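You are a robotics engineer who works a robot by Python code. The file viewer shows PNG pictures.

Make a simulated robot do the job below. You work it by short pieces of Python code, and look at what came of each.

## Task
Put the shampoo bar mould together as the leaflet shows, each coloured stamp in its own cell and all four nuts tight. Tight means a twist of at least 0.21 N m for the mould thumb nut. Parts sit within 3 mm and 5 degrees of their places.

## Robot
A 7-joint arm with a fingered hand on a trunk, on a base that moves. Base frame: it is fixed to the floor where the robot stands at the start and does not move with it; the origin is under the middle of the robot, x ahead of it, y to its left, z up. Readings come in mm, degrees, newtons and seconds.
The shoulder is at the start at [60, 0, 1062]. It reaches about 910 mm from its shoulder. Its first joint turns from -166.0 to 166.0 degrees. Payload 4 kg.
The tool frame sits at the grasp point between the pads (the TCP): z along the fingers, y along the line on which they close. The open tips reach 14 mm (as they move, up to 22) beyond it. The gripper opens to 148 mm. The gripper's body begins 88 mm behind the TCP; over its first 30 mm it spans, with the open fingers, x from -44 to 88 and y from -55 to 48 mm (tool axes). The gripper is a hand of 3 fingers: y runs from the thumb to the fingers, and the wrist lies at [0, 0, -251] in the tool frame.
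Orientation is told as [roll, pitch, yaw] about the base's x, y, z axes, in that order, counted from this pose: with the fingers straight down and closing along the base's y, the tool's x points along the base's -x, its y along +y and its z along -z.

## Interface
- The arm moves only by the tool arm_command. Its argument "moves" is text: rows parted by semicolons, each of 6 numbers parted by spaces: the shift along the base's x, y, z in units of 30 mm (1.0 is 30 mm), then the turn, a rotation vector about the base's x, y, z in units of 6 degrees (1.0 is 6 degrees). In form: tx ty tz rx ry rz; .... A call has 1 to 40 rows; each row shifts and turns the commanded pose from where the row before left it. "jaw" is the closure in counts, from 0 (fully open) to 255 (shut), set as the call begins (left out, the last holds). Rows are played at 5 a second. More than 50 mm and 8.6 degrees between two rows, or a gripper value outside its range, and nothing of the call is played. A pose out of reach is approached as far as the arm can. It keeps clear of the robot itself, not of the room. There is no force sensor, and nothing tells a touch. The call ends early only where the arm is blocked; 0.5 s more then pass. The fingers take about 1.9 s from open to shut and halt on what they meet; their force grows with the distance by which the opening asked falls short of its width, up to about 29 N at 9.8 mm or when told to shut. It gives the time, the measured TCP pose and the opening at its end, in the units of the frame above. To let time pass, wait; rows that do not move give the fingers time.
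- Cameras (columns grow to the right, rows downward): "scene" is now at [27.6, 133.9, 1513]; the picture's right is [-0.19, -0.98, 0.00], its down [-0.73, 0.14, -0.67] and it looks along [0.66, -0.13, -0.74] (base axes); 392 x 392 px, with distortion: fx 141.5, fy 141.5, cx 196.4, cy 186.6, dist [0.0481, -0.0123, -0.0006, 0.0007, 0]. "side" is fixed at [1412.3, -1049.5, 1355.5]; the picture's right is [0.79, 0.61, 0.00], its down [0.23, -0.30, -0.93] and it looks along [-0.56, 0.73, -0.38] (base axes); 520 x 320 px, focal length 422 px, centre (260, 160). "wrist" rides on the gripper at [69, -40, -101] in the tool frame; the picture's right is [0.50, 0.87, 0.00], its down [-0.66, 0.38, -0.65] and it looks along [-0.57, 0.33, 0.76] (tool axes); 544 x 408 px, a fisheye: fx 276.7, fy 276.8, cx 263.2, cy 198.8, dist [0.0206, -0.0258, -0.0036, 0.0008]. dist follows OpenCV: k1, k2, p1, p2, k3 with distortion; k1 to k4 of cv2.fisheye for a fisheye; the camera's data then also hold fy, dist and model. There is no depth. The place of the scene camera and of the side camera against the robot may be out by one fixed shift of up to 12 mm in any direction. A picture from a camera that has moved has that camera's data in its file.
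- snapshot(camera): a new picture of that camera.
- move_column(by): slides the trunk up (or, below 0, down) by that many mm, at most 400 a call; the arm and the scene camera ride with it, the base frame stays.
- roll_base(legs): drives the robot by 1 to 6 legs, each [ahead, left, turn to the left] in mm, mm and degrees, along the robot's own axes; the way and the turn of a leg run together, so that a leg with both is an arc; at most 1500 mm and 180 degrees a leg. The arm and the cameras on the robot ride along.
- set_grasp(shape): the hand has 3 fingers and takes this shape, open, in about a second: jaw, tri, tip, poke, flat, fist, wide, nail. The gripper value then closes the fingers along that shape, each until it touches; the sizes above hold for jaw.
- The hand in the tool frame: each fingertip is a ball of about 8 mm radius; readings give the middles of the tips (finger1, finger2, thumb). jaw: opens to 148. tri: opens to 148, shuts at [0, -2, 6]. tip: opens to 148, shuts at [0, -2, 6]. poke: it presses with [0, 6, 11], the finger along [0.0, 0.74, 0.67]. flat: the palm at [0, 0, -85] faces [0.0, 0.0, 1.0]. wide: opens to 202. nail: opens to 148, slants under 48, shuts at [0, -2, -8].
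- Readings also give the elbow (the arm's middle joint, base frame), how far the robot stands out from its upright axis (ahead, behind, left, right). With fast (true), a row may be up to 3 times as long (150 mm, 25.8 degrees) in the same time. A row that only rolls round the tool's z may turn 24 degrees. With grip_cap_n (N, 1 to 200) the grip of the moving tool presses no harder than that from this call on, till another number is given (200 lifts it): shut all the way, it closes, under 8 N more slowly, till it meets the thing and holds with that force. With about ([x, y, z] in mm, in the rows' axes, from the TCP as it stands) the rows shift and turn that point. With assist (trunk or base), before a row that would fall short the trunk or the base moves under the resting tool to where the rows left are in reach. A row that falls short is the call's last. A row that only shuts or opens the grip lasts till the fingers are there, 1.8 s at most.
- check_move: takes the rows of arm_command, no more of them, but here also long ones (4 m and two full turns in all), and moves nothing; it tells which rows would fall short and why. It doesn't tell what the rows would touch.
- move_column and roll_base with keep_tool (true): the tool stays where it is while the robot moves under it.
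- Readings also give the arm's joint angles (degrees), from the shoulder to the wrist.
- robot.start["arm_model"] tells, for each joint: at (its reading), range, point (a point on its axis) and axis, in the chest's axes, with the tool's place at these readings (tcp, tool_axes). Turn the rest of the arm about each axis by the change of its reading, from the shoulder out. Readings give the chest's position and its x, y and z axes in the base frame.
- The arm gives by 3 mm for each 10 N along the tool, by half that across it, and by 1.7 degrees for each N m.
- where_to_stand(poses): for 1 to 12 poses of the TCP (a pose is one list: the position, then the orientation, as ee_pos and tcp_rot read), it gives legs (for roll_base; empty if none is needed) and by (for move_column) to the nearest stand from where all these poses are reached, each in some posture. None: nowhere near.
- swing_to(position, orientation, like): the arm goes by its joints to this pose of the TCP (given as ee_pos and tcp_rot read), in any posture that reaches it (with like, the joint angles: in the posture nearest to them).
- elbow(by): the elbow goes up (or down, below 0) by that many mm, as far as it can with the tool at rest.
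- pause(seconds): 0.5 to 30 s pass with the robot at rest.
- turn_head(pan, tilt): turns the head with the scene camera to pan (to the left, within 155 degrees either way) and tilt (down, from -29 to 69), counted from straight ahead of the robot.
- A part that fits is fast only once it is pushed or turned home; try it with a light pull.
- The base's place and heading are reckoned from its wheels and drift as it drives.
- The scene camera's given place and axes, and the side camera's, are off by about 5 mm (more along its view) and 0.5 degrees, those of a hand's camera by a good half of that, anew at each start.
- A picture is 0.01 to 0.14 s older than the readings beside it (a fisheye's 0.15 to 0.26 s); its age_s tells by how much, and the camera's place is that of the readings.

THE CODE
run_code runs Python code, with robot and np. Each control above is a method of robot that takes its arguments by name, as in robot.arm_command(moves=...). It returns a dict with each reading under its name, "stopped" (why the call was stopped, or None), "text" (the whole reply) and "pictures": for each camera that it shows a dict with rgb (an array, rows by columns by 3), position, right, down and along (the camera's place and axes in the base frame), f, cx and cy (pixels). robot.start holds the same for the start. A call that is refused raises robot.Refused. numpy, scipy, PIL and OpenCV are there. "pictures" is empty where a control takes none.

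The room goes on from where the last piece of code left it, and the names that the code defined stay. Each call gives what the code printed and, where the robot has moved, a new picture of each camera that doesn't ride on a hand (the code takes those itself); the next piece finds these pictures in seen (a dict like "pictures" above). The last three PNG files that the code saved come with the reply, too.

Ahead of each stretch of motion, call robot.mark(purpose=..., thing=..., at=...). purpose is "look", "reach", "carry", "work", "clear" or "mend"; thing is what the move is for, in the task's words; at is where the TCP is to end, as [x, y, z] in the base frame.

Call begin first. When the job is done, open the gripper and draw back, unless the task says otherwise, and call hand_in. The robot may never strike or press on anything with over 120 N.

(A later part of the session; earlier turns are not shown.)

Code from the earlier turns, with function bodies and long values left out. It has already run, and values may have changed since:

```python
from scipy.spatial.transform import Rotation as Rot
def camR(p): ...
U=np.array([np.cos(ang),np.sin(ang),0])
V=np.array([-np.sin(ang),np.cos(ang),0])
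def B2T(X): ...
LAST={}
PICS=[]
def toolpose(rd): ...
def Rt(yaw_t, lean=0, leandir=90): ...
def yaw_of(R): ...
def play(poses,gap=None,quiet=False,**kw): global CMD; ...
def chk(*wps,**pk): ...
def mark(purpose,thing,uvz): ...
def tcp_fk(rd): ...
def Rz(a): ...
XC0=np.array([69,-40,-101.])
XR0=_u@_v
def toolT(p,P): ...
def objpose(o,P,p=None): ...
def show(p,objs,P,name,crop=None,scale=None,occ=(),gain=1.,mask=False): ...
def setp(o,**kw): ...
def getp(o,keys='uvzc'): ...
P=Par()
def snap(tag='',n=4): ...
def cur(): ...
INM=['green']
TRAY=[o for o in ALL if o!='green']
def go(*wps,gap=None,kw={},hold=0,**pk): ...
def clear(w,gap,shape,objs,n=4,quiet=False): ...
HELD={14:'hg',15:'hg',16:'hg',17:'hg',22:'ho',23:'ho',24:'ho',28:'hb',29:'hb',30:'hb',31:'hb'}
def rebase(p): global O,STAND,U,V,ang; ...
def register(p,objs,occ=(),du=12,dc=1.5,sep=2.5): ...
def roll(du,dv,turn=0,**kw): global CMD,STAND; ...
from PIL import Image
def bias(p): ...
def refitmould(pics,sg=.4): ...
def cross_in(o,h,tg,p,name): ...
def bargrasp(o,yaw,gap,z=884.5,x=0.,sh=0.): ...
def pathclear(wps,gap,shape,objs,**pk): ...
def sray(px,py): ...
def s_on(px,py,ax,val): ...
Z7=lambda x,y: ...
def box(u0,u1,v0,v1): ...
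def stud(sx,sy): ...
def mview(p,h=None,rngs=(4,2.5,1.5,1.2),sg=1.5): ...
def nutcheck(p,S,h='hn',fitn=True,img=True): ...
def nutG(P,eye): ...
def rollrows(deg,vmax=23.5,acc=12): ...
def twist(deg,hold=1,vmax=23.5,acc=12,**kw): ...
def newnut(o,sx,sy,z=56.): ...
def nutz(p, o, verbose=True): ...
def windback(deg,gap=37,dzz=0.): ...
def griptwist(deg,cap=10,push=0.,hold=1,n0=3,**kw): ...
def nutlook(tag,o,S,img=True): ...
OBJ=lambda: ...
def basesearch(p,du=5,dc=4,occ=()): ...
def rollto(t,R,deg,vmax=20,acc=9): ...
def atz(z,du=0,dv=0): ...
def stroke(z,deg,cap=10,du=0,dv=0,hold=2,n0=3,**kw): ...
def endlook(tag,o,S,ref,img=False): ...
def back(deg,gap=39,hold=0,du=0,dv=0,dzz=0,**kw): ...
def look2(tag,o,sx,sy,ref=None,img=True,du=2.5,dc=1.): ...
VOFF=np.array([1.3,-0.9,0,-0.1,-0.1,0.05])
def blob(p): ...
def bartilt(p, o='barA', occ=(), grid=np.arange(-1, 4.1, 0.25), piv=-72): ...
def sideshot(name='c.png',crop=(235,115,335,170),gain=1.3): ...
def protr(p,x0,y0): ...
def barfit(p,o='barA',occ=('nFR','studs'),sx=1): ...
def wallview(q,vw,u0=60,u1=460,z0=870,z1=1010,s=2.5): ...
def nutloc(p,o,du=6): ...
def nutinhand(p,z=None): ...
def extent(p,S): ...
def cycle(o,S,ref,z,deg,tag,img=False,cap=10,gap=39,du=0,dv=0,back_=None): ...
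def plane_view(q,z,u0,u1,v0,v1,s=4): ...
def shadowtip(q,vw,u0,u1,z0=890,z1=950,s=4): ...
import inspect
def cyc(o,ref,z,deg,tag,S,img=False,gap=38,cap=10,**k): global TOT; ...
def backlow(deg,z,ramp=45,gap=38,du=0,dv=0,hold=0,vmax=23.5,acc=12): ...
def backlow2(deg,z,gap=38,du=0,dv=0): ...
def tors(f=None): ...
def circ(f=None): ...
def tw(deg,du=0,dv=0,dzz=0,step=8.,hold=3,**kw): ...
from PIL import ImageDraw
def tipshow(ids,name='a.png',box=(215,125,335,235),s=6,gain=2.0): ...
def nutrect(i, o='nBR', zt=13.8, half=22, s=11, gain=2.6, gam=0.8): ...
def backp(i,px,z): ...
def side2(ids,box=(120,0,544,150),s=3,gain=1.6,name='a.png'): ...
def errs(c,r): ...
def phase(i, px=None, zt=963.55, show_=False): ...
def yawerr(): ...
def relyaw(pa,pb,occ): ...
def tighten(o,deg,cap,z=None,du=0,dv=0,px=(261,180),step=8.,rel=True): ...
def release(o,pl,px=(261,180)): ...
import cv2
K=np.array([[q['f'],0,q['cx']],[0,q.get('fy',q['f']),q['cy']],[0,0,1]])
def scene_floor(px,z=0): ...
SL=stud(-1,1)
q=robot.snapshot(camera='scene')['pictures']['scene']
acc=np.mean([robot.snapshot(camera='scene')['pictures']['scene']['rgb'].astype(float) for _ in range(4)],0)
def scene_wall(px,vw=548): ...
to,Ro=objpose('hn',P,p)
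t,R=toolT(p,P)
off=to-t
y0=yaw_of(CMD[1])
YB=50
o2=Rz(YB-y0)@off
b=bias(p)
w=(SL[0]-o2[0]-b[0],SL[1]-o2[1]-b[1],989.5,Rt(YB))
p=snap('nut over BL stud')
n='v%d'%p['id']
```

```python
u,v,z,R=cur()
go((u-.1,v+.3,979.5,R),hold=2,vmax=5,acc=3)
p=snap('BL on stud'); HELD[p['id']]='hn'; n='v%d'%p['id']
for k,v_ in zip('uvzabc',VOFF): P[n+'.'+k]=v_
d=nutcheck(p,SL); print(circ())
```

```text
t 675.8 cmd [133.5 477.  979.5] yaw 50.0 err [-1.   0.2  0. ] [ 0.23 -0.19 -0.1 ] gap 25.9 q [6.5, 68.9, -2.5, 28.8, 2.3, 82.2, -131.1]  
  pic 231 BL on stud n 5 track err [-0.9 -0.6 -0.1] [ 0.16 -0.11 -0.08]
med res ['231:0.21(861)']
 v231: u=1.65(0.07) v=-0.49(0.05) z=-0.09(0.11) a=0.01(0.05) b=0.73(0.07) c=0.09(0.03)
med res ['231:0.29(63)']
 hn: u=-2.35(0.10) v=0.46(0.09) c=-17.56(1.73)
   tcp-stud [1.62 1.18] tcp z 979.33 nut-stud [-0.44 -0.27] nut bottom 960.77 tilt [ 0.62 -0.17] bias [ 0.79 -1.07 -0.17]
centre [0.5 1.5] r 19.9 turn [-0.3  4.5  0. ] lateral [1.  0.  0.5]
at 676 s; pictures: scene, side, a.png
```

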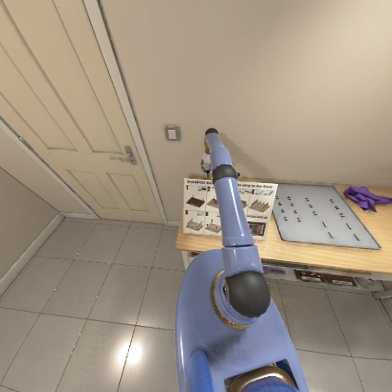

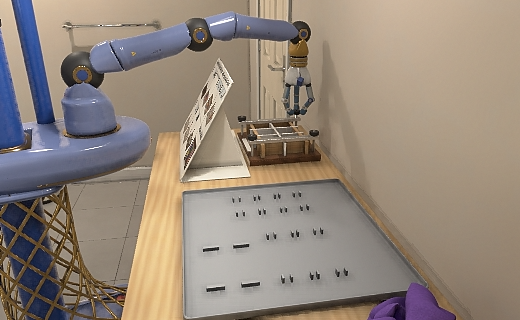

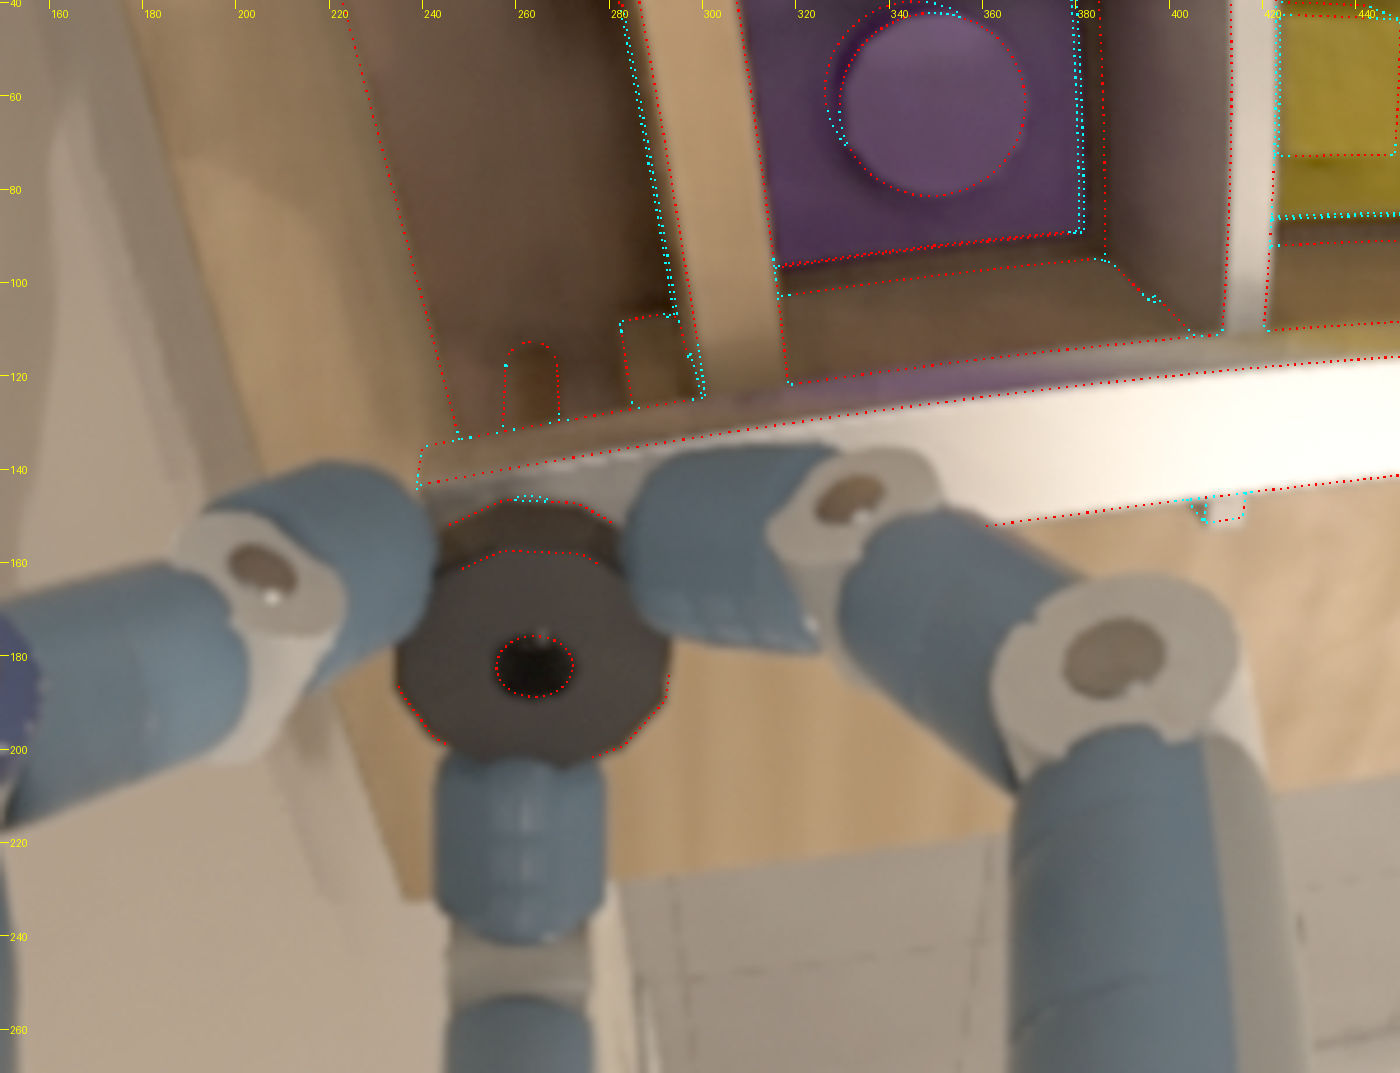

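```python
u,v,z,R=cur()
go((u+.2,v+.1,971.6,R),hold=0,vmax=5,acc=3)
mark('work','thumb nut 4 (back left): screw down',cur()[:3])
to,Ro=objpose('hn',P,p); t,R_=toolT(p,P); o_=to-t; offB=o_[0]*U+o_[1]*V
t0,R0=CMD; ps=[(t0+offB-Rz(a)@offB,Rz(a)@R0) for a in rollrows(-195,20,10)]
try: play(ps+[ps[-1]]*3)
except robot.Refused as e:
    print('refused',e); ps=[(t0+offB-Rz(a)@offB,Rz(a)@R0) for a in rollrows(-195,8.4,5)]; play(ps+[ps[-1]]*3)
TOT=195
newnut('nBL',-1,1,54.7); TRAY.remove('nut1')
p,off,g=look2('BL1','nBL',-1,1); print(circ()); phase(p['id'],(262,182),zt=968)
```

```text
t 676.8 cmd [133.7 477.1 971.6] yaw 50.0 err [-2.4 -0.5  0.1] [ 0.29 -0.12 -0.11] gap 26.3 q [6.5, 68.8, -2.4, 30.1, 2.2, 80.9, -131.1]  
t 679.9 cmd [129.3 474.8 971.6] yaw -145.0 err [ 1.1 -1.8  0.2] [ 0.08  0.33 97.1 ] gap 25.3 q [1.0, 70.2, -23.9, 29.8, 22.8, 82.6, 59.2]  
  pic 232 BL1 n 5 track err [ 1.5 -1.2  0.4] [-0.18  0.23 27.54]
   base [234.54 382.18   2.27] score 0.24
   nBL pic 232: gap to bar 5.09  c 15.5  in-hand c 12.9  z in hand -16.25 score 0.55
   tcp-stud [ 0.16 -0.32] z 971.10 [[17.8, 11.4, 4.5], [-18.3, 9.9, 5.5], [0.4, -17.9, 6.4]]
centre [0.1 2.1] r 20.0 turn [-2.3  7.   0.8] lateral [1.  0.6 0.4]
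  pic 232: n 53 vertex at 15.2 (in hand 10.2) centre-tcp [0.92 1.12] rms 0.14 scale 0.023
at 680 s; pictures: scene, side, a.png
```

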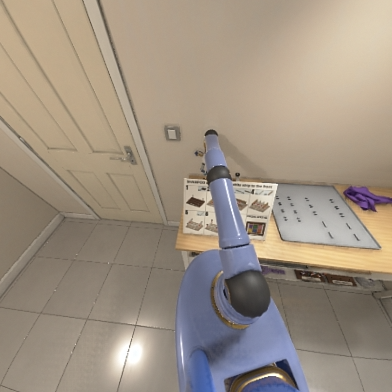

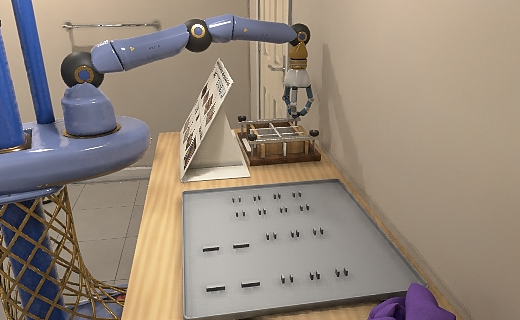

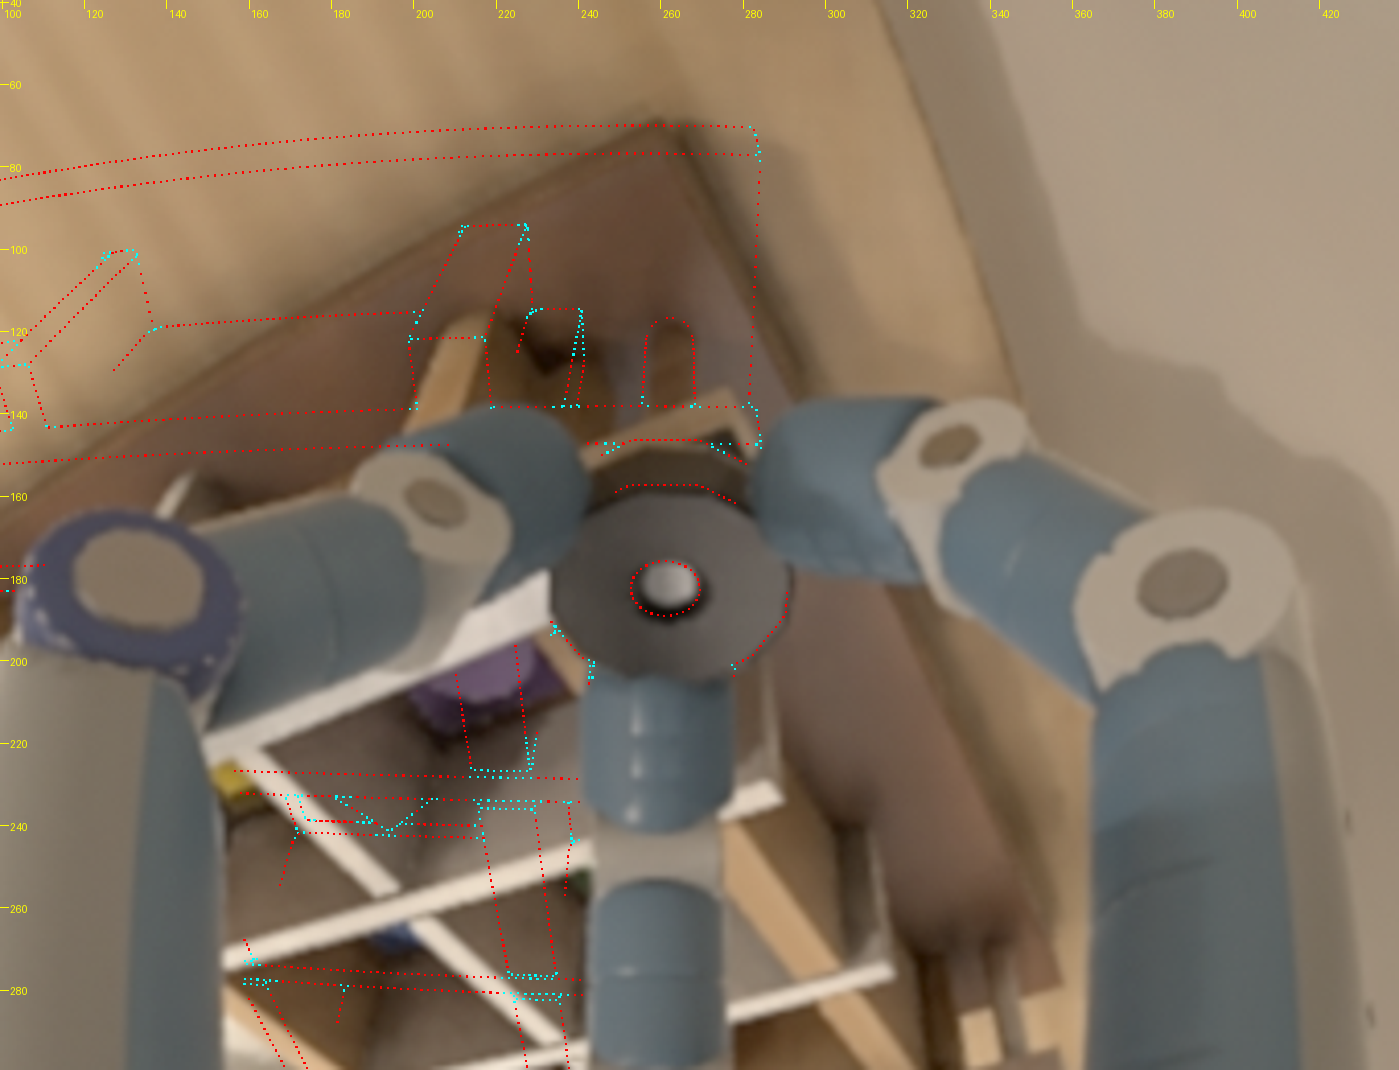

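```python
print(LAST['tcp_rot'],LAST['ee_pos'],yaw_of(toolpose(LAST)[1]),yaw_of(tcp_fk(LAST)[1])); print(LAST['text'][:600])
def est(rd,p=None):
    a=[np.array(rd['ee_pos'],float)]; f=tcp_fk(rd); a.append(f[0]); Rs=[toolpose(rd)[1],f[1]]
    if p is not None:
        R=camR(p)@XR0.T; u_,_,v_=np.linalg.svd(R); R=u_@v_; a.append(p['position']-R@XC0); Rs.append(R)
    Rs=[R for R in Rs if np.degrees(Rot.from_matrix(R@f[1].T).magnitude())<2]; a=[x for x in a if np.linalg.norm(x-f[0])<8]
    return np.mean(a,0),Rot.from_matrix(Rs).mean().as_matrix()
R=camR(p)@XR0.T; print('camera yaw',yaw_of(R))
setp('base',u=234.26,v=382.8,c=1.62)
p,off,g=look2('BL1','nBL',-1,1); print(circ()); phase(p['id'],(262,182),zt=968)
```

```text
[-0.3, 0.0, -97.9] [653.0, 139.2, 971.8] -47.900101701172844 -145.41807079539237
t: 679.9
ee_pos: [653.0, 139.2, 971.8]
tcp_rot: [-0.3, 0.0, -97.9]
finger_gap: 25.3
shape: tri
fingertips: [[17.8, 11.4, 4.5], [-18.3, 9.9, 5.5], [0.4, -17.9, 6.4]]
joint angles: [1.0, 70.2, -23.9, 29.8, 22.8, 82.6, 59.2]
elbow: [462.2, -122.2, 1233.3]
joints allow a turn about the tool's z of: [120.0, -240.0]
trunk travel left (down, up): [-585.0, 5.0]
robot x, y, heading: [273.8, -460.8, 64.0]
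stands out: [785.0, 311.0, 324.0, 328.0]
chest position: [274.7, -462.4, 1150.1]
chest axes: [[0.4379, 0.899, 0.0003], [-0.899, 0.4379, 0.0001], [-0.0001, -0.0003, 1.0]]
head pan, tilt: [-11.0, 47.9]
camera yaw -145.37500930754493
  pic 233 BL1 n 5 track err [ 1.5 -1.2  0.4] [-0.26  0.18 -0.4 ]
   base [235.21 381.19   1.67] score 0.56
   nBL pic 233: gap to bar 5.49  c 15.6  in-hand c 10.9  z in hand -16.20 score 0.63
   tcp-stud [-1.46 -0.4 ] z 971.46 [[17.8, 11.4, 4.5], [-18.3, 9.9, 5.5], [0.4, -17.9, 6.4]]
centre [0.1 2.1] r 20.0 turn [-2.3  7.   0.8] lateral [1.  0.6 0.4]
  pic 233: n 48 vertex at 16.8 (in hand 11.8) centre-tcp [1.77 0.37] rms 0.11 scale 0.024
at 680 s; pictures: a.png
```

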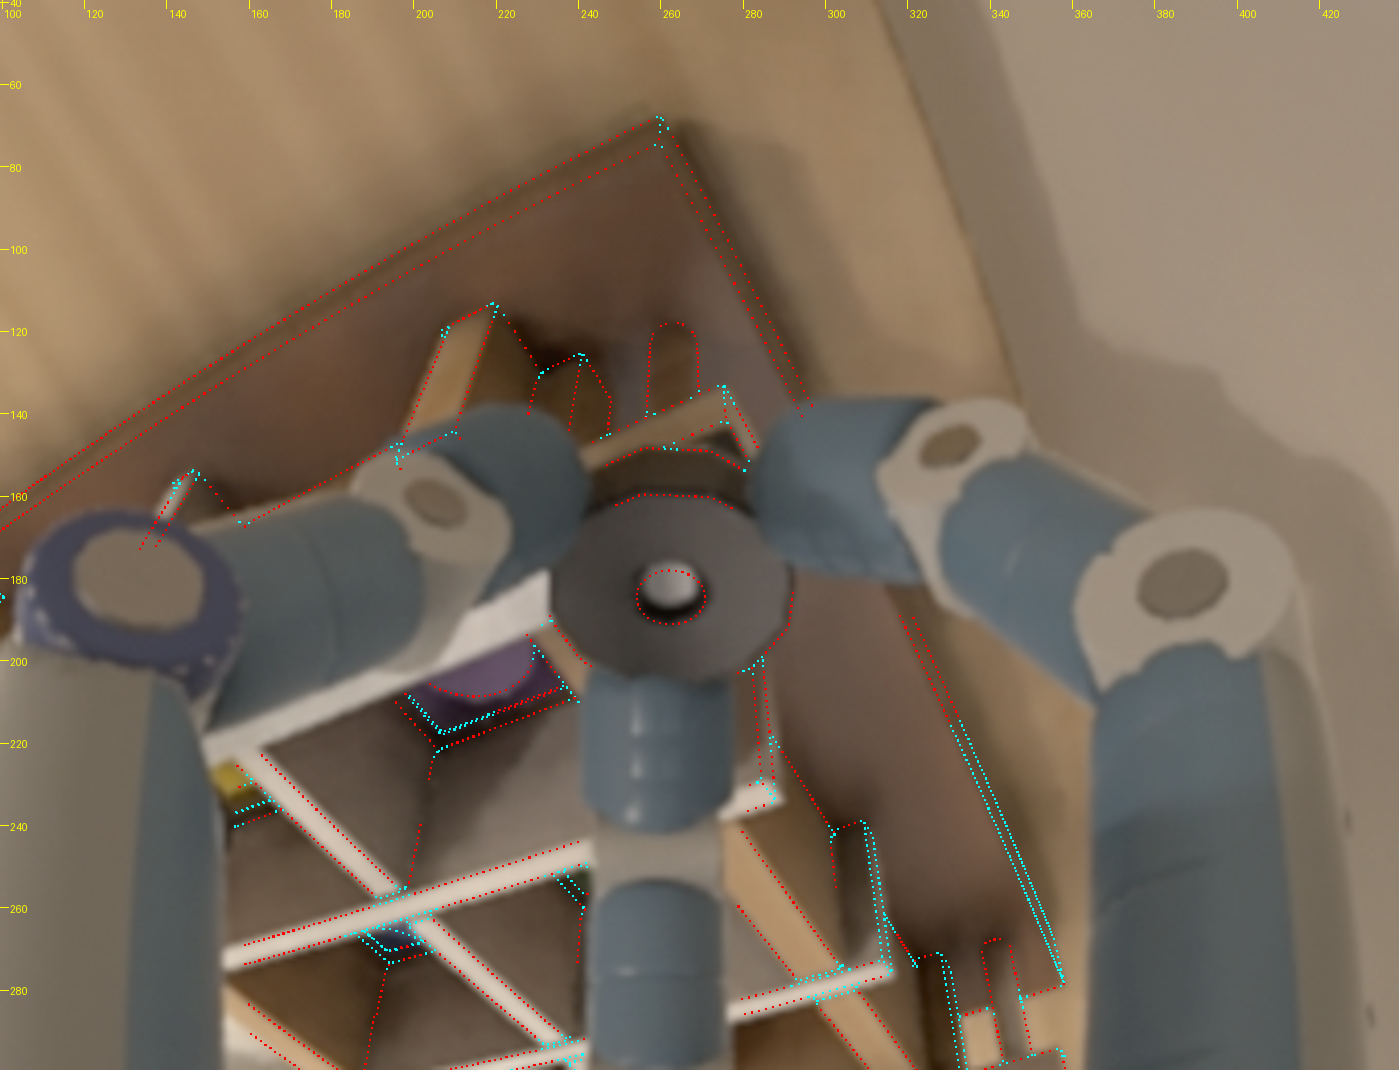

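```python
INM.append('nBL'); refBL=p; SL=stud(-1,1)
def cyc2(o,ref,S,z,deg,tag,du=0,dv=0,img=False,cap=10,back_=None):
    global TOT
    t,R=CMD; t1=atz(z,du,dv); b=deg if back_ is None else back_; A=list(rollrows(b,23.5,12))
    play([(t,R),(t,R)]+[(t+(t1-t)*min(1,(k+1)/3),Rz(a)@R) for k,a in enumerate(A)],38)
    stroke(z,-deg,cap=cap,vmax=23.5,acc=12,hold=3); TOT+=deg
    p,g=endlook(tag,o,S,ref,img=img); f=np.array(LAST['fingertips']); r_=np.linalg.norm(f[:,:2],axis=1)
    print('   TOT',TOT,'extent',extent(p,S),circ())
    return p,(r_.max()-r_.min()<3.2 and r_.mean()>19)
u,v,z,R=cur()
p,ok=cyc2('nBL',refBL,SL,972.8,205,'BL2',du=131.3-u,dv=475.4-v,img=True)
if ok: p,ok=cyc2('nBL',refBL,SL,972.3,205,'BL3',img=True)
```

```text
t 683.8 cmd [131.3 475.4 972.8] yaw 60.0 err [-0.3  0.8  0.1] [ 0.16 -0.2  97.7 ] gap 37.0 q [6.7, 68.4, -0.8, 30.8, 0.8, 80.5, -140.9]  
t 688.2 cmd [131.3 475.4 972.8] yaw -145.0 err [-0.  -0.6 -0.2] [-0.36  0.44 97.2 ] gap 24.1 q [1.6, 70.7, -22.6, 28.2, 21.4, 83.5, 59.8]  
  pic 234 BL2 n 5 track err [ 0.7 -0.9  0.1] [-0.43 -0.1  -0.42]
   nBL pic 234: gap to bar 4.64  c 9.0  in-hand c 4.4  z in hand -17.39 score 0.65
   view [ 1.07 -1.42 -1.06  0.1 ] tcp-stud [-0.43  0.04] z 971.80 [[17.3, 10.8, 4.5], [-18.4, 9.3, 6.1], [-1.0, -19.1, 5.8]]
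   TOT 400 extent (np.float64(10.13), -0.4) centre [-0.2  0.9] r 20.1 turn [-0.6  5.4 -2.4] lateral [ 0.7  1.1 -1. ]
t 692.3 cmd [131.3 475.4 972.3] yaw 60.0 err [-0.6 -0.6  0.4] [ 0.24 -0.07 97.4 ] gap 38.0 q [7.1, 68.6, 0.5, 30.5, -0.3, 80.6, -140.4]  
t 696.3 cmd [131.3 475.4 972.3] yaw -145.0 err [ 0.1 -2.5 -2.4] [-0.41  0.22 97.3 ] gap 26.8 q [1.6, 70.6, -22.2, 28.8, 21.0, 83.0, 59.5]  
  pic 235 BL3 n 5 track err [ 0.7 -2.  -1.4] [-0.41 -0.08 -0.14]
   nBL pic 235: gap to bar 3.75  c 22.6  in-hand c -12.3  z in hand -17.25 score 0.65
   view [ 1.49 -0.16 -0.12  0.03] tcp-stud [-0.01  0.17] z 970.77 [[17.1, 10.2, 5.0], [-18.1, 8.7, 5.4], [-0.4, -20.6, 5.4]]
   TOT 605 extent (np.float64(10.96), -0.1) centre [-0.1 -0.4] r 20.2 turn [ 1.7  3.2 -0.9] lateral [ 0.3  1.5 -0.4]
at 696 s; pictures: scene, side, a.png, b.png
```

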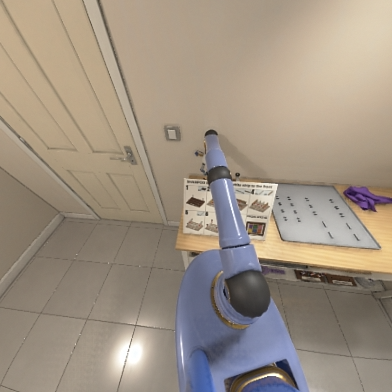

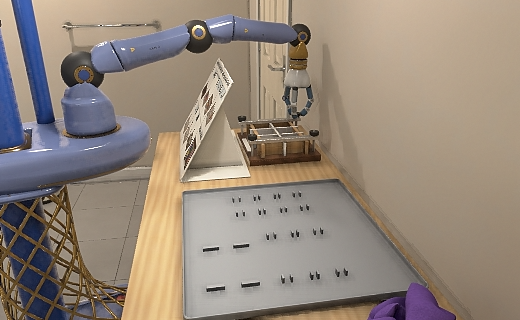

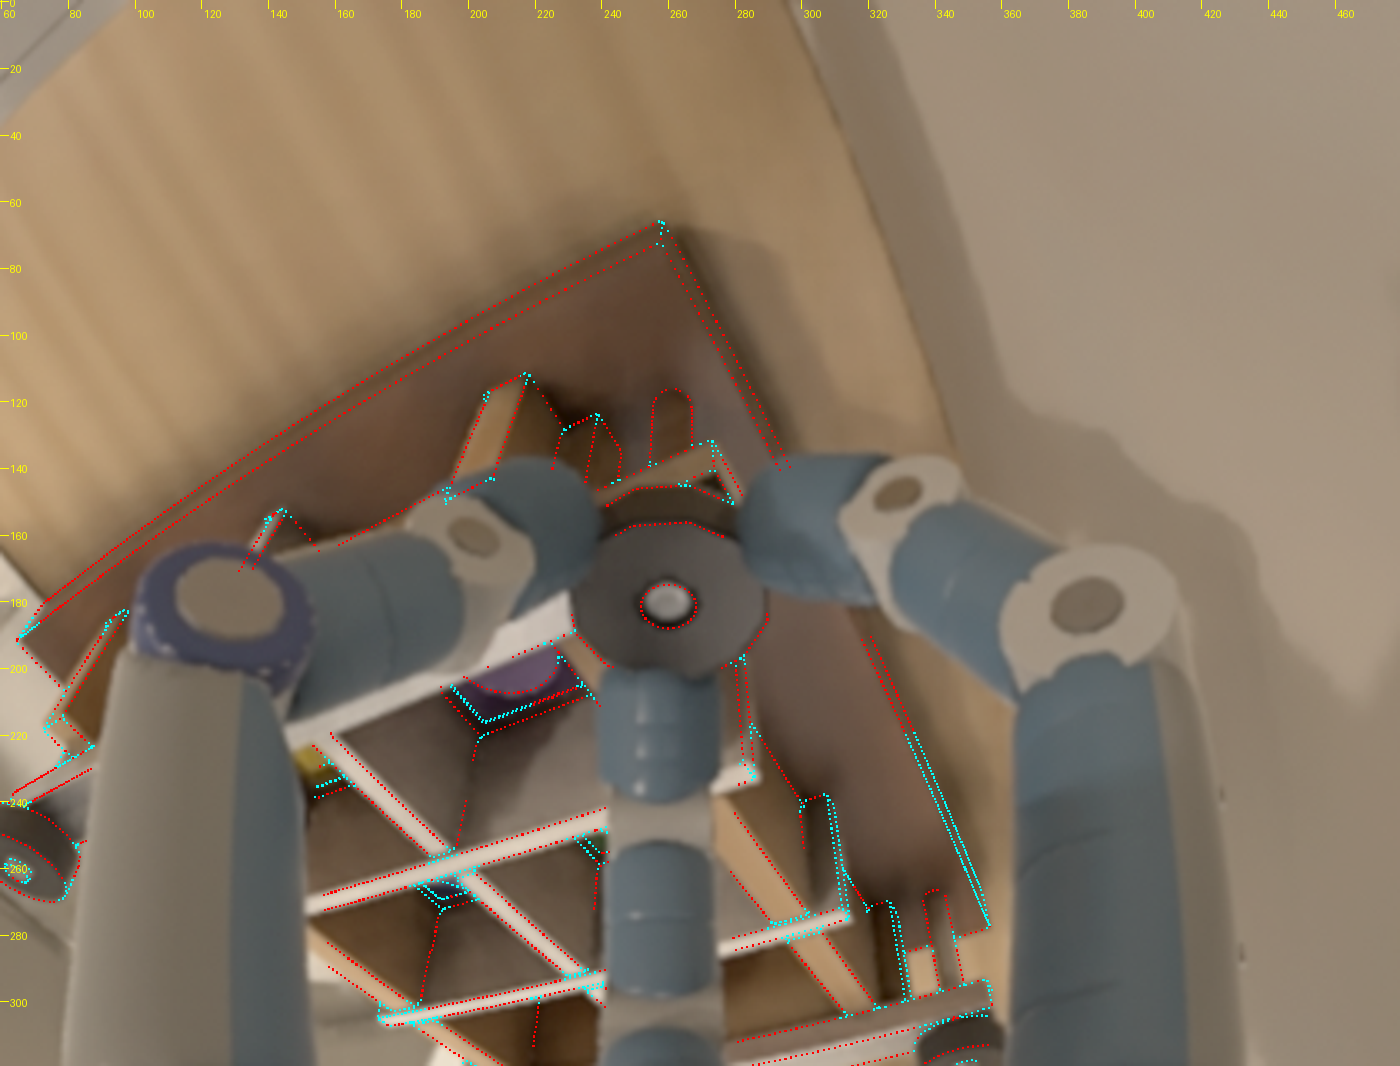

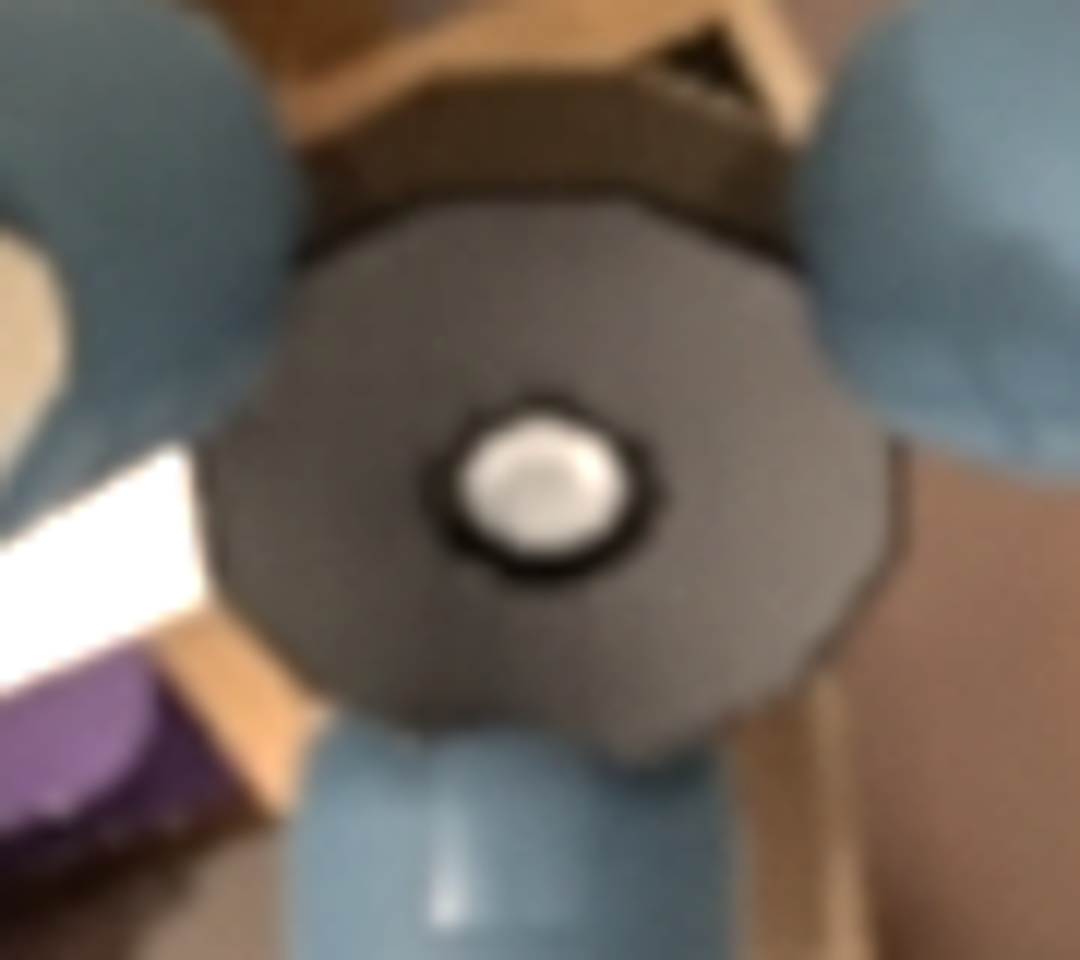

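```python
import types,builtins,dis
def gl(code):
    s={i.argval for i in dis.get_instructions(code) if i.opname in('LOAD_GLOBAL','LOAD_NAME')}
    for c in code.co_consts:
        if isinstance(c,types.CodeType): s|=gl(c)
    return s
use={}
for k,f in list(globals().items()):
    if isinstance(f,types.FunctionType) and f.__globals__ is globals():
        for x in gl(f.__code__):
            if x in globals() and not callable(globals()[x]) and not isinstance(globals()[x],types.ModuleType): use.setdefault(x,[]).append(k)
print({k:(v if len(v)<6 else len(v)) for k,v in use.items()})
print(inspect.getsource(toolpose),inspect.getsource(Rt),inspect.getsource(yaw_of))
R0=np.diag([-1.,1,-1])
print(yaw_of(toolpose(LAST)[1]),yaw_of(tcp_fk(LAST)[1]),yaw_of(Rt(-145)),np.abs(Rt(yaw_of(CMD[1]))-CMD[1]).max())
```

```text
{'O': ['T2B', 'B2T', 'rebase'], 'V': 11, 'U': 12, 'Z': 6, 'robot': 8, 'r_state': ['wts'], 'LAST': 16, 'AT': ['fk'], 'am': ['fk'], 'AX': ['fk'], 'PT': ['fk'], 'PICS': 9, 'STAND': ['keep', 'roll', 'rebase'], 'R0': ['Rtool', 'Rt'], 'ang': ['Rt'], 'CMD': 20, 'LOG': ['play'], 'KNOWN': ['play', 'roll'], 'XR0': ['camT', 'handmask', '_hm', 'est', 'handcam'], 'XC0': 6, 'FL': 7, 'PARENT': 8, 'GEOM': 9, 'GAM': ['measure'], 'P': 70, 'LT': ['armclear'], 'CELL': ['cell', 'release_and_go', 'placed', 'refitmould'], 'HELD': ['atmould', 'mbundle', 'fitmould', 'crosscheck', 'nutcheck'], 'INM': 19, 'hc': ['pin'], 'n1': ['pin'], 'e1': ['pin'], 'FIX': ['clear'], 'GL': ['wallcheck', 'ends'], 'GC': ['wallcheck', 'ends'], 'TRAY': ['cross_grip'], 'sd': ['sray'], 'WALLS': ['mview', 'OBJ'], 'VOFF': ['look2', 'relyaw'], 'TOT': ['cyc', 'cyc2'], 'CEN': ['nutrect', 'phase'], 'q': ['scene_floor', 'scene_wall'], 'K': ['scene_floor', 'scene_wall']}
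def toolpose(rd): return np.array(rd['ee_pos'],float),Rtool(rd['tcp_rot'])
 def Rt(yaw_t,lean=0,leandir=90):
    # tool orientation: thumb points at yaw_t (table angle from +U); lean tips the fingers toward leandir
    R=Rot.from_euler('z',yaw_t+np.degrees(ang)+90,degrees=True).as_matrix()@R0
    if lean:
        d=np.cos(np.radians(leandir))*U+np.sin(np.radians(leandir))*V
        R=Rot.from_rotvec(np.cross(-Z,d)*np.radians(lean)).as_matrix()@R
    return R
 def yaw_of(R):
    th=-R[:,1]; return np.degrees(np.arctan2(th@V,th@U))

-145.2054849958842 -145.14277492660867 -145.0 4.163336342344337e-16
at 696 s; pictures: none, as the robot has not moved
```

```python
for i,z_ in enumerate((972.2,971.9,971.6)):
    p,ok=cyc2('nBL',refBL,SL,z_,205,'BL%d'%(4+i))
    if not ok: break
def crops(ids,box=(240,162,282,200),s=11,gain=2.2,name='a.png',cols=3):
    W=(box[2]-box[0])*s; H=(box[3]-box[1])*s; out=Image.new('RGB',(W*cols,H*((len(ids)+cols-1)//cols)))
    for j,i in enumerate(ids):
        im=Image.fromarray(np.clip(PICS[i]['rgb'][box[1]:box[3],box[0]:box[2]].astype(float)*gain,0,255).astype(np.uint8)).resize((W,H),Image.BICUBIC); ImageDraw.Draw(im).text((4,4),'%d %s'%(i,PICS[i].get('tag')),fill=(255,255,0)); out.paste(im,((j%cols)*W,(j//cols)*H))
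    out.save(name)
crops([193,194,195,p['id']-2,p['id']-1,p['id'],196])
```

```text
t 700.2 cmd [131.3 475.4 972.2] yaw 60.0 err [ 0.6 -2.6 -2.3] [-0.05 -0.09 -0.  ] gap 38.8 q [7.2, 68.6, 1.1, 31.0, -1.1, 80.4, -140.2]  
t 704.2 cmd [131.3 475.4 972.2] yaw -145.0 err [-1.5 -0.9 -0.9] [-0.16 -0.11 -0.2 ] gap 26.2 q [0.7, 70.6, -25.5, 29.8, 24.1, 82.4, 58.6]  
  pic 236 BL4 n 5 track err [-0.2 -0.7 -1. ] [-0.16 -0.09 -0.2 ]
   nBL pic 236: gap to bar 2.98  c 24.6  in-hand c -10.3  z in hand -17.33 score 0.65
   view [ 2.2  -1.03 -1.14  0.13] tcp-stud [-0.26  0.64] z 970.08 [[16.8, 9.8, 5.6], [-18.0, 9.5, 5.7], [0.1, -20.2, 5.3]]
   TOT 810 extent (np.float64(10.45), -0.5) centre [-0.5 -0.2] r 20.0 turn [0.  1.  1.8] lateral [0.1 0.8 0.1]
t 708.1 cmd [131.3 475.4 971.9] yaw 60.0 err [ 1.2  0.5 -0.1] [-0.04  0.14  0.3 ] gap 38.3 q [6.7, 68.8, -1.4, 29.7, 1.5, 81.5, -141.2]  
t 712.0 cmd [131.3 475.4 971.9] yaw -145.0 err [ 0.6 -1.8 -1.1] [-0.14  0.02 -0.2 ] gap 25.9 q [1.1, 69.8, -23.2, 30.2, 21.9, 82.3, 59.0]  
  pic 237 BL5 n 5 track err [ 0.5 -1.3 -1.4] [-0.1   0.   -0.11]
   nBL pic 237: gap to bar 1.97  c 24.4  in-hand c -10.7  z in hand -18.35 score 0.65
   view [ 1.11 -0.61 -0.41  0.18] tcp-stud [-0.65  0.47] z 970.09 [[17.0, 10.0, 5.1], [-18.4, 9.6, 5.7], [-0.4, -20.1, 5.6]]
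   TOT 1015 extent (np.float64(10.25), -0.8) centre [-0.6  0.1] r 20.2 turn [-0.6  1.9  0.5] lateral [ 0.2  0.9 -0.4]
t 716.0 cmd [131.3 475.4 971.6] yaw 60.0 err [-0.3 -1.   0.1] [ 0.  0. -0.] gap 37.7 q [6.9, 68.7, -0.2, 30.3, 0.2, 81.1, -140.5]  
t 720.2 cmd [131.3 475.4 971.6] yaw -145.0 err [-0.4 -0.5 -1.6] [ 0.   0.  -0.1] gap 27.0 q [1.4, 69.6, -21.9, 30.7, 20.6, 81.8, 59.2]  
  pic 238 BL6 n 5 track err [ 1.  -1.  -1.3] [-0.05 -0.03 -0.08]
   nBL pic 238: gap to bar 1.85  c 28.4  in-hand c -6.7  z in hand -18.59 score 0.63
   view [ 1.43 -1.17 -0.06  0.08] tcp-stud [0.2  0.22] z 970.21 [[17.2, 10.1, 5.0], [-17.8, 10.2, 5.7], [-0.2, -20.0, 4.1]]
   TOT 1220 extent (np.float64(9.58), 0.1) centre [-0.3  0.2] r 20.2 turn [-0.4  0.1  0.4] lateral [ 0.1  0.1 -0.2]
at 720 s; pictures: scene, side, a.png
```

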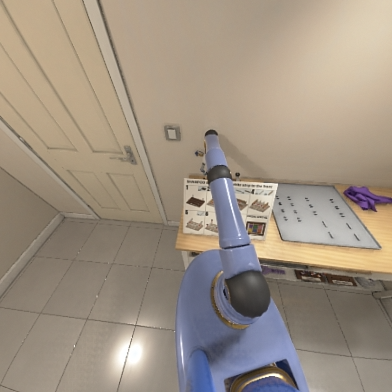

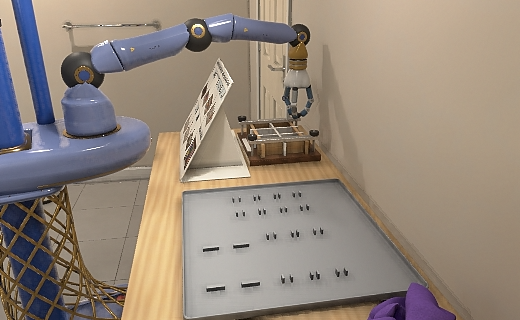

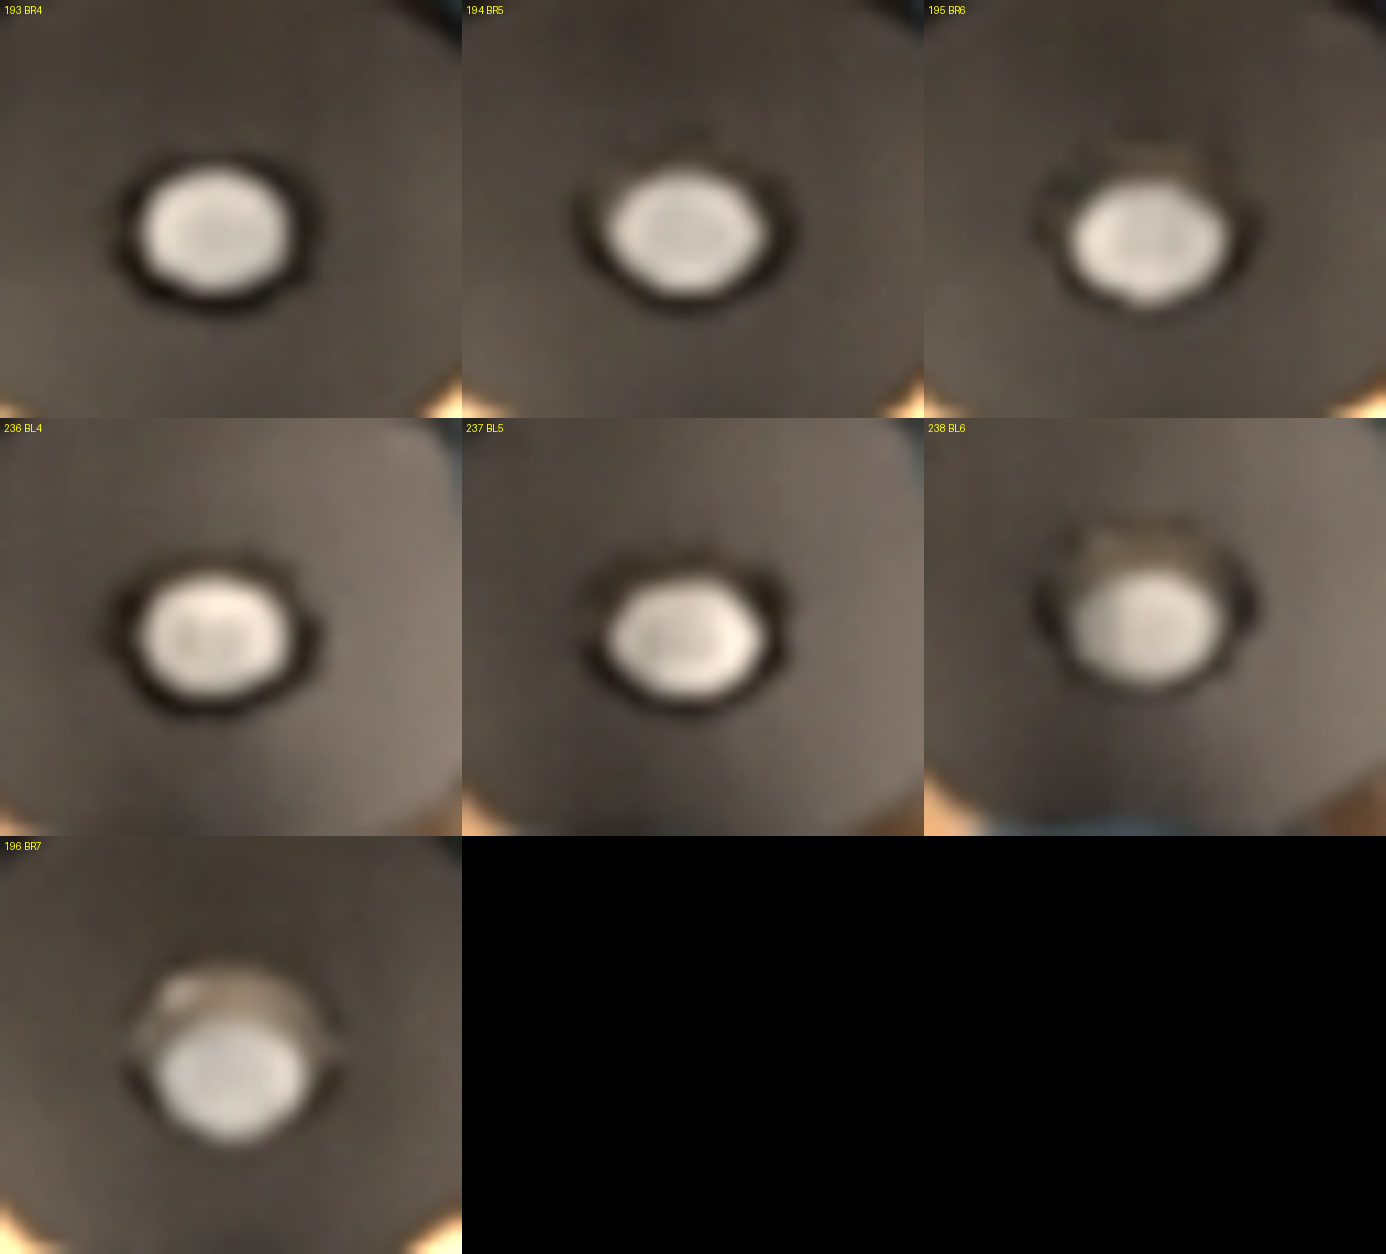

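```python
p,ok=cyc2('nBL',refBL,SL,971.4,205,'BL7'); phase(p['id'],(260,179))
crops([195,196,207,p['id']-1,p['id']])
```

```text
t 724.1 cmd [131.3 475.4 971.4] yaw 60.0 err [-1.4 -0.3 -1.1] [-0.04  0.14 -0.1 ] gap 37.4 q [7.6, 69.0, 2.2, 29.7, -1.9, 81.3, -139.9]  
t 728.1 cmd [131.3 475.4 971.4] yaw -145.0 err [ 0.8 -0.6 -1.2] [-0.14  0.02 -0.1 ] gap 26.0 q [0.6, 70.2, -25.4, 30.5, 24.1, 82.1, 58.3]  
  pic 239 BL7 n 5 track err [ 0.4 -0.7 -1.1] [-0.14  0.04 -0.08]
   nBL pic 239: gap to bar 1.26  c 6.4  in-hand c 1.5  z in hand -18.99 score 0.62
   view [ 1.93 -1.58 -0.34  0.05] tcp-stud [0.06 0.03] z 970.01 [[17.6, 9.3, 6.2], [-17.9, 9.3, 6.2], [-0.1, -20.0, 4.9]]
   TOT 1425 extent (np.float64(10.44), 0.0) centre [-0.1  0. ] r 20.0 turn [-2.4  2.4  0.1] lateral [-0.7  0.9 -0.1]
  pic 239: n 53 vertex at 8.7 (in hand 3.7) centre-tcp [ 0.39 -0.19] rms 0.08 scale 0.028
at 728 s; pictures: scene, side, a.png
```

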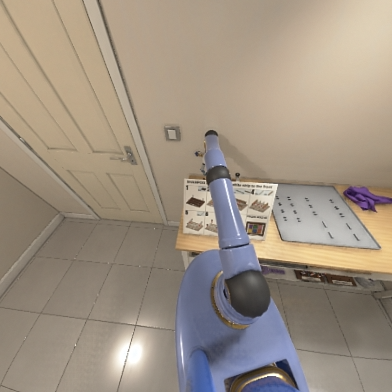

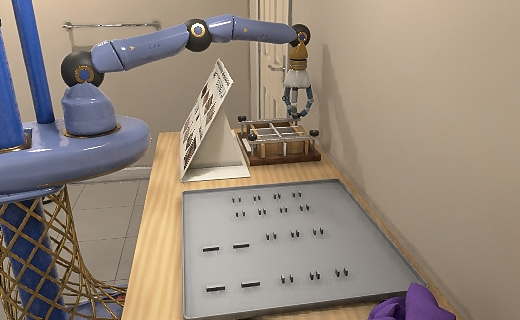

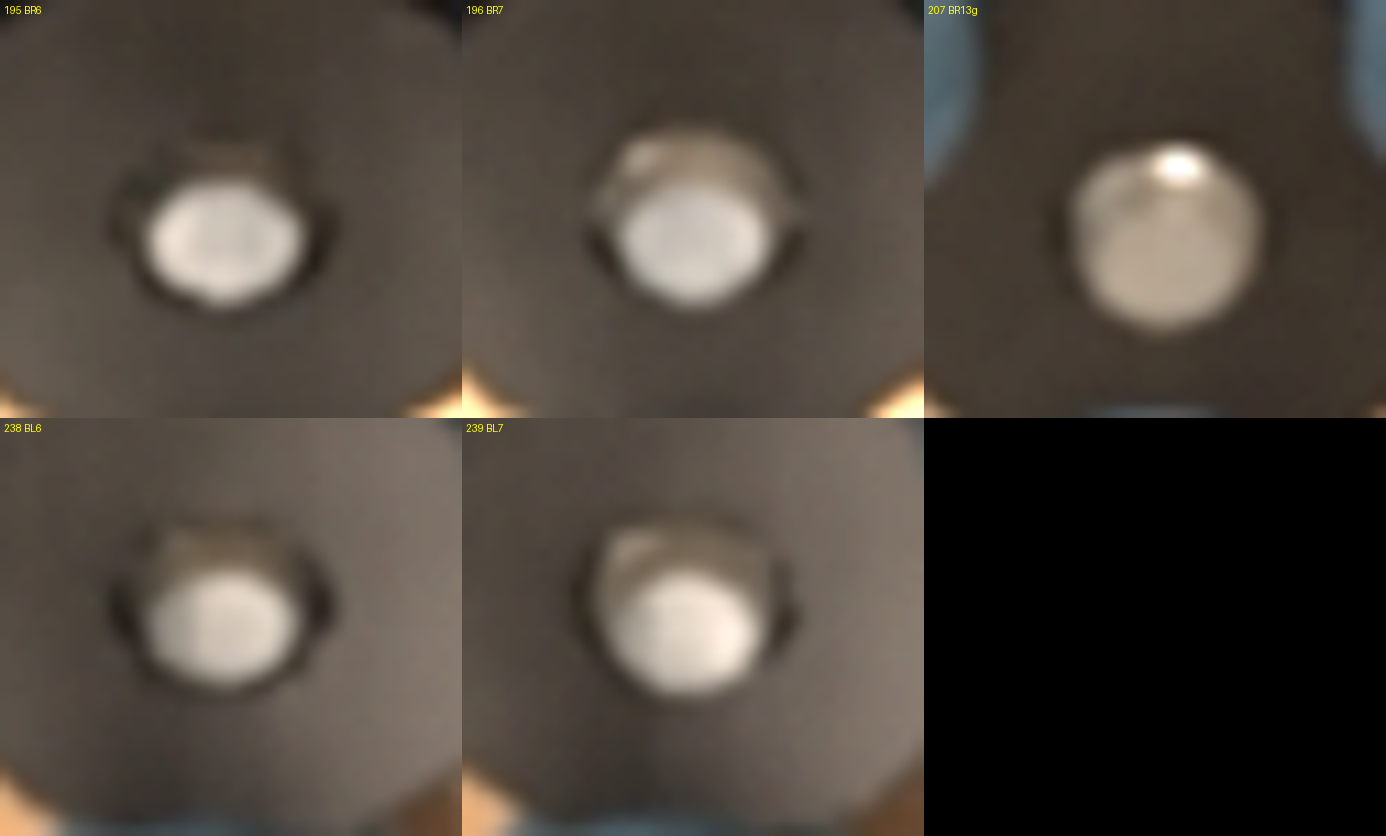

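```python
e_=np.radians([30,150,-90])
def latdef():
    f=np.array(LAST['fingertips']); lat=-f[:,0]*np.sin(e_)+f[:,1]*np.cos(e_); return float(lat[:2].mean())
def seat(first,seg,ymin,cap):
    global TOT
    t,R=CMD; y=yaw_of(R); done=0
    ps=[(t,R)]*3+[(t,Rz(a)@R) for a in rollrows(-first,16,8)]; play(ps+[ps[-1]],0,grip_cap_n=cap); done=first
    while True:
        print('   turned',done,'lateral %.1f'%latdef(),'yaw err',yawerr(),circ())
        if latdef()<-1.7 or done+seg>ymin: break
        tw(-seg,step=12,hold=1); done+=seg
    TOT+=done; return done
back(175,gap=38,vmax=23.5,acc=12)
mark('work','thumb nut 4 (back left): tighten',cur()[:3])
seat(60,28,175,12)
pl=snap('BL load'); phase(pl['id'],(260,179)); tipshow([pl['id']],name='b.png')
```

```text
t 731.6 cmd [131.3 475.4 971.4] yaw 30.0 err [-0.9 -1.4  0.3] [ 0.1  -0.17  0.1 ] gap 38.2 q [6.5, 68.6, -1.5, 30.7, 1.3, 80.6, -110.7]  
t 734.6 cmd [131.3 475.4 971.4] yaw -30.0 err [-0.8 -0.2 -0.1] [-0.27 -0.07 -0.  ] gap 25.6 q [4.9, 69.6, -8.4, 29.1, 7.8, 81.7, -52.5]  
   turned 60 lateral -1.1 yaw err 0.01 centre [ 0.5 -0.3] r 19.6 turn [-1.8 -3.3 -0.9] lateral [-1.1 -1.1  0.2]
t 736.0 cmd [131.3 475.4 971.4] yaw -58.0 err [-0.5 -0.1  0.1] [-0.2  -0.24  0.29] gap 25.6 q [3.3, 70.0, -15.1, 28.2, 14.0, 82.9, -26.2]  
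   turned 88 lateral -1.1 yaw err 0.31 centre [ 0.6 -0.2] r 19.7 turn [-1.4 -3.  -1.2] lateral [-1.  -1.1  0.2]
t 737.5 cmd [131.3 475.4 971.4] yaw -86.0 err [0.5 0.3 1.1] [-0.11  0.09  0.4 ] gap 26.0 q [2.6, 69.7, -17.8, 29.0, 16.9, 82.6, 0.8]  
   turned 116 lateral -1.6 yaw err 0.46 centre [ 0.4 -0.7] r 19.9 turn [-3.7 -4.6  1. ] lateral [-2.1 -1.2  0.7]
t 739.1 cmd [131.3 475.4 971.4] yaw -114.0 err [ 2.6 -0.   5.4] [ 0.22  0.01 -0.  ] gap 25.0 q [2.1, 69.7, -20.7, 28.9, 19.5, 83.0, 28.5]  
   turned 144 lateral -1.5 yaw err 0.01 centre [2.2 0.2] r 15.6 turn [ 2.5 -5.1 -4. ] lateral [-0.3 -2.7  1.1]
t 740.7 cmd [131.3 475.4 971.4] yaw -142.0 err [1.  0.1 5.7] [0.02 0.14 0.4 ] gap 24.2 q [1.6, 70.1, -23.4, 28.4, 22.2, 83.6, 55.7]  
   turned 172 lateral -5.9 yaw err 0.33 centre [-0.1  1. ] r 16.5 turn [-18.2 -24.3   2.8] lateral [-4.2 -7.6  0.7]
  pic 240 BL load n 5 track err [0.8 0.5 5.4] [0.01 0.17 0.29]
  pic 240: n 34 vertex at 2.4 (in hand 24.4) centre-tcp [12.39  0.44] rms 0.75 scale 0.074
at 741 s; pictures: scene, side, b.png
```

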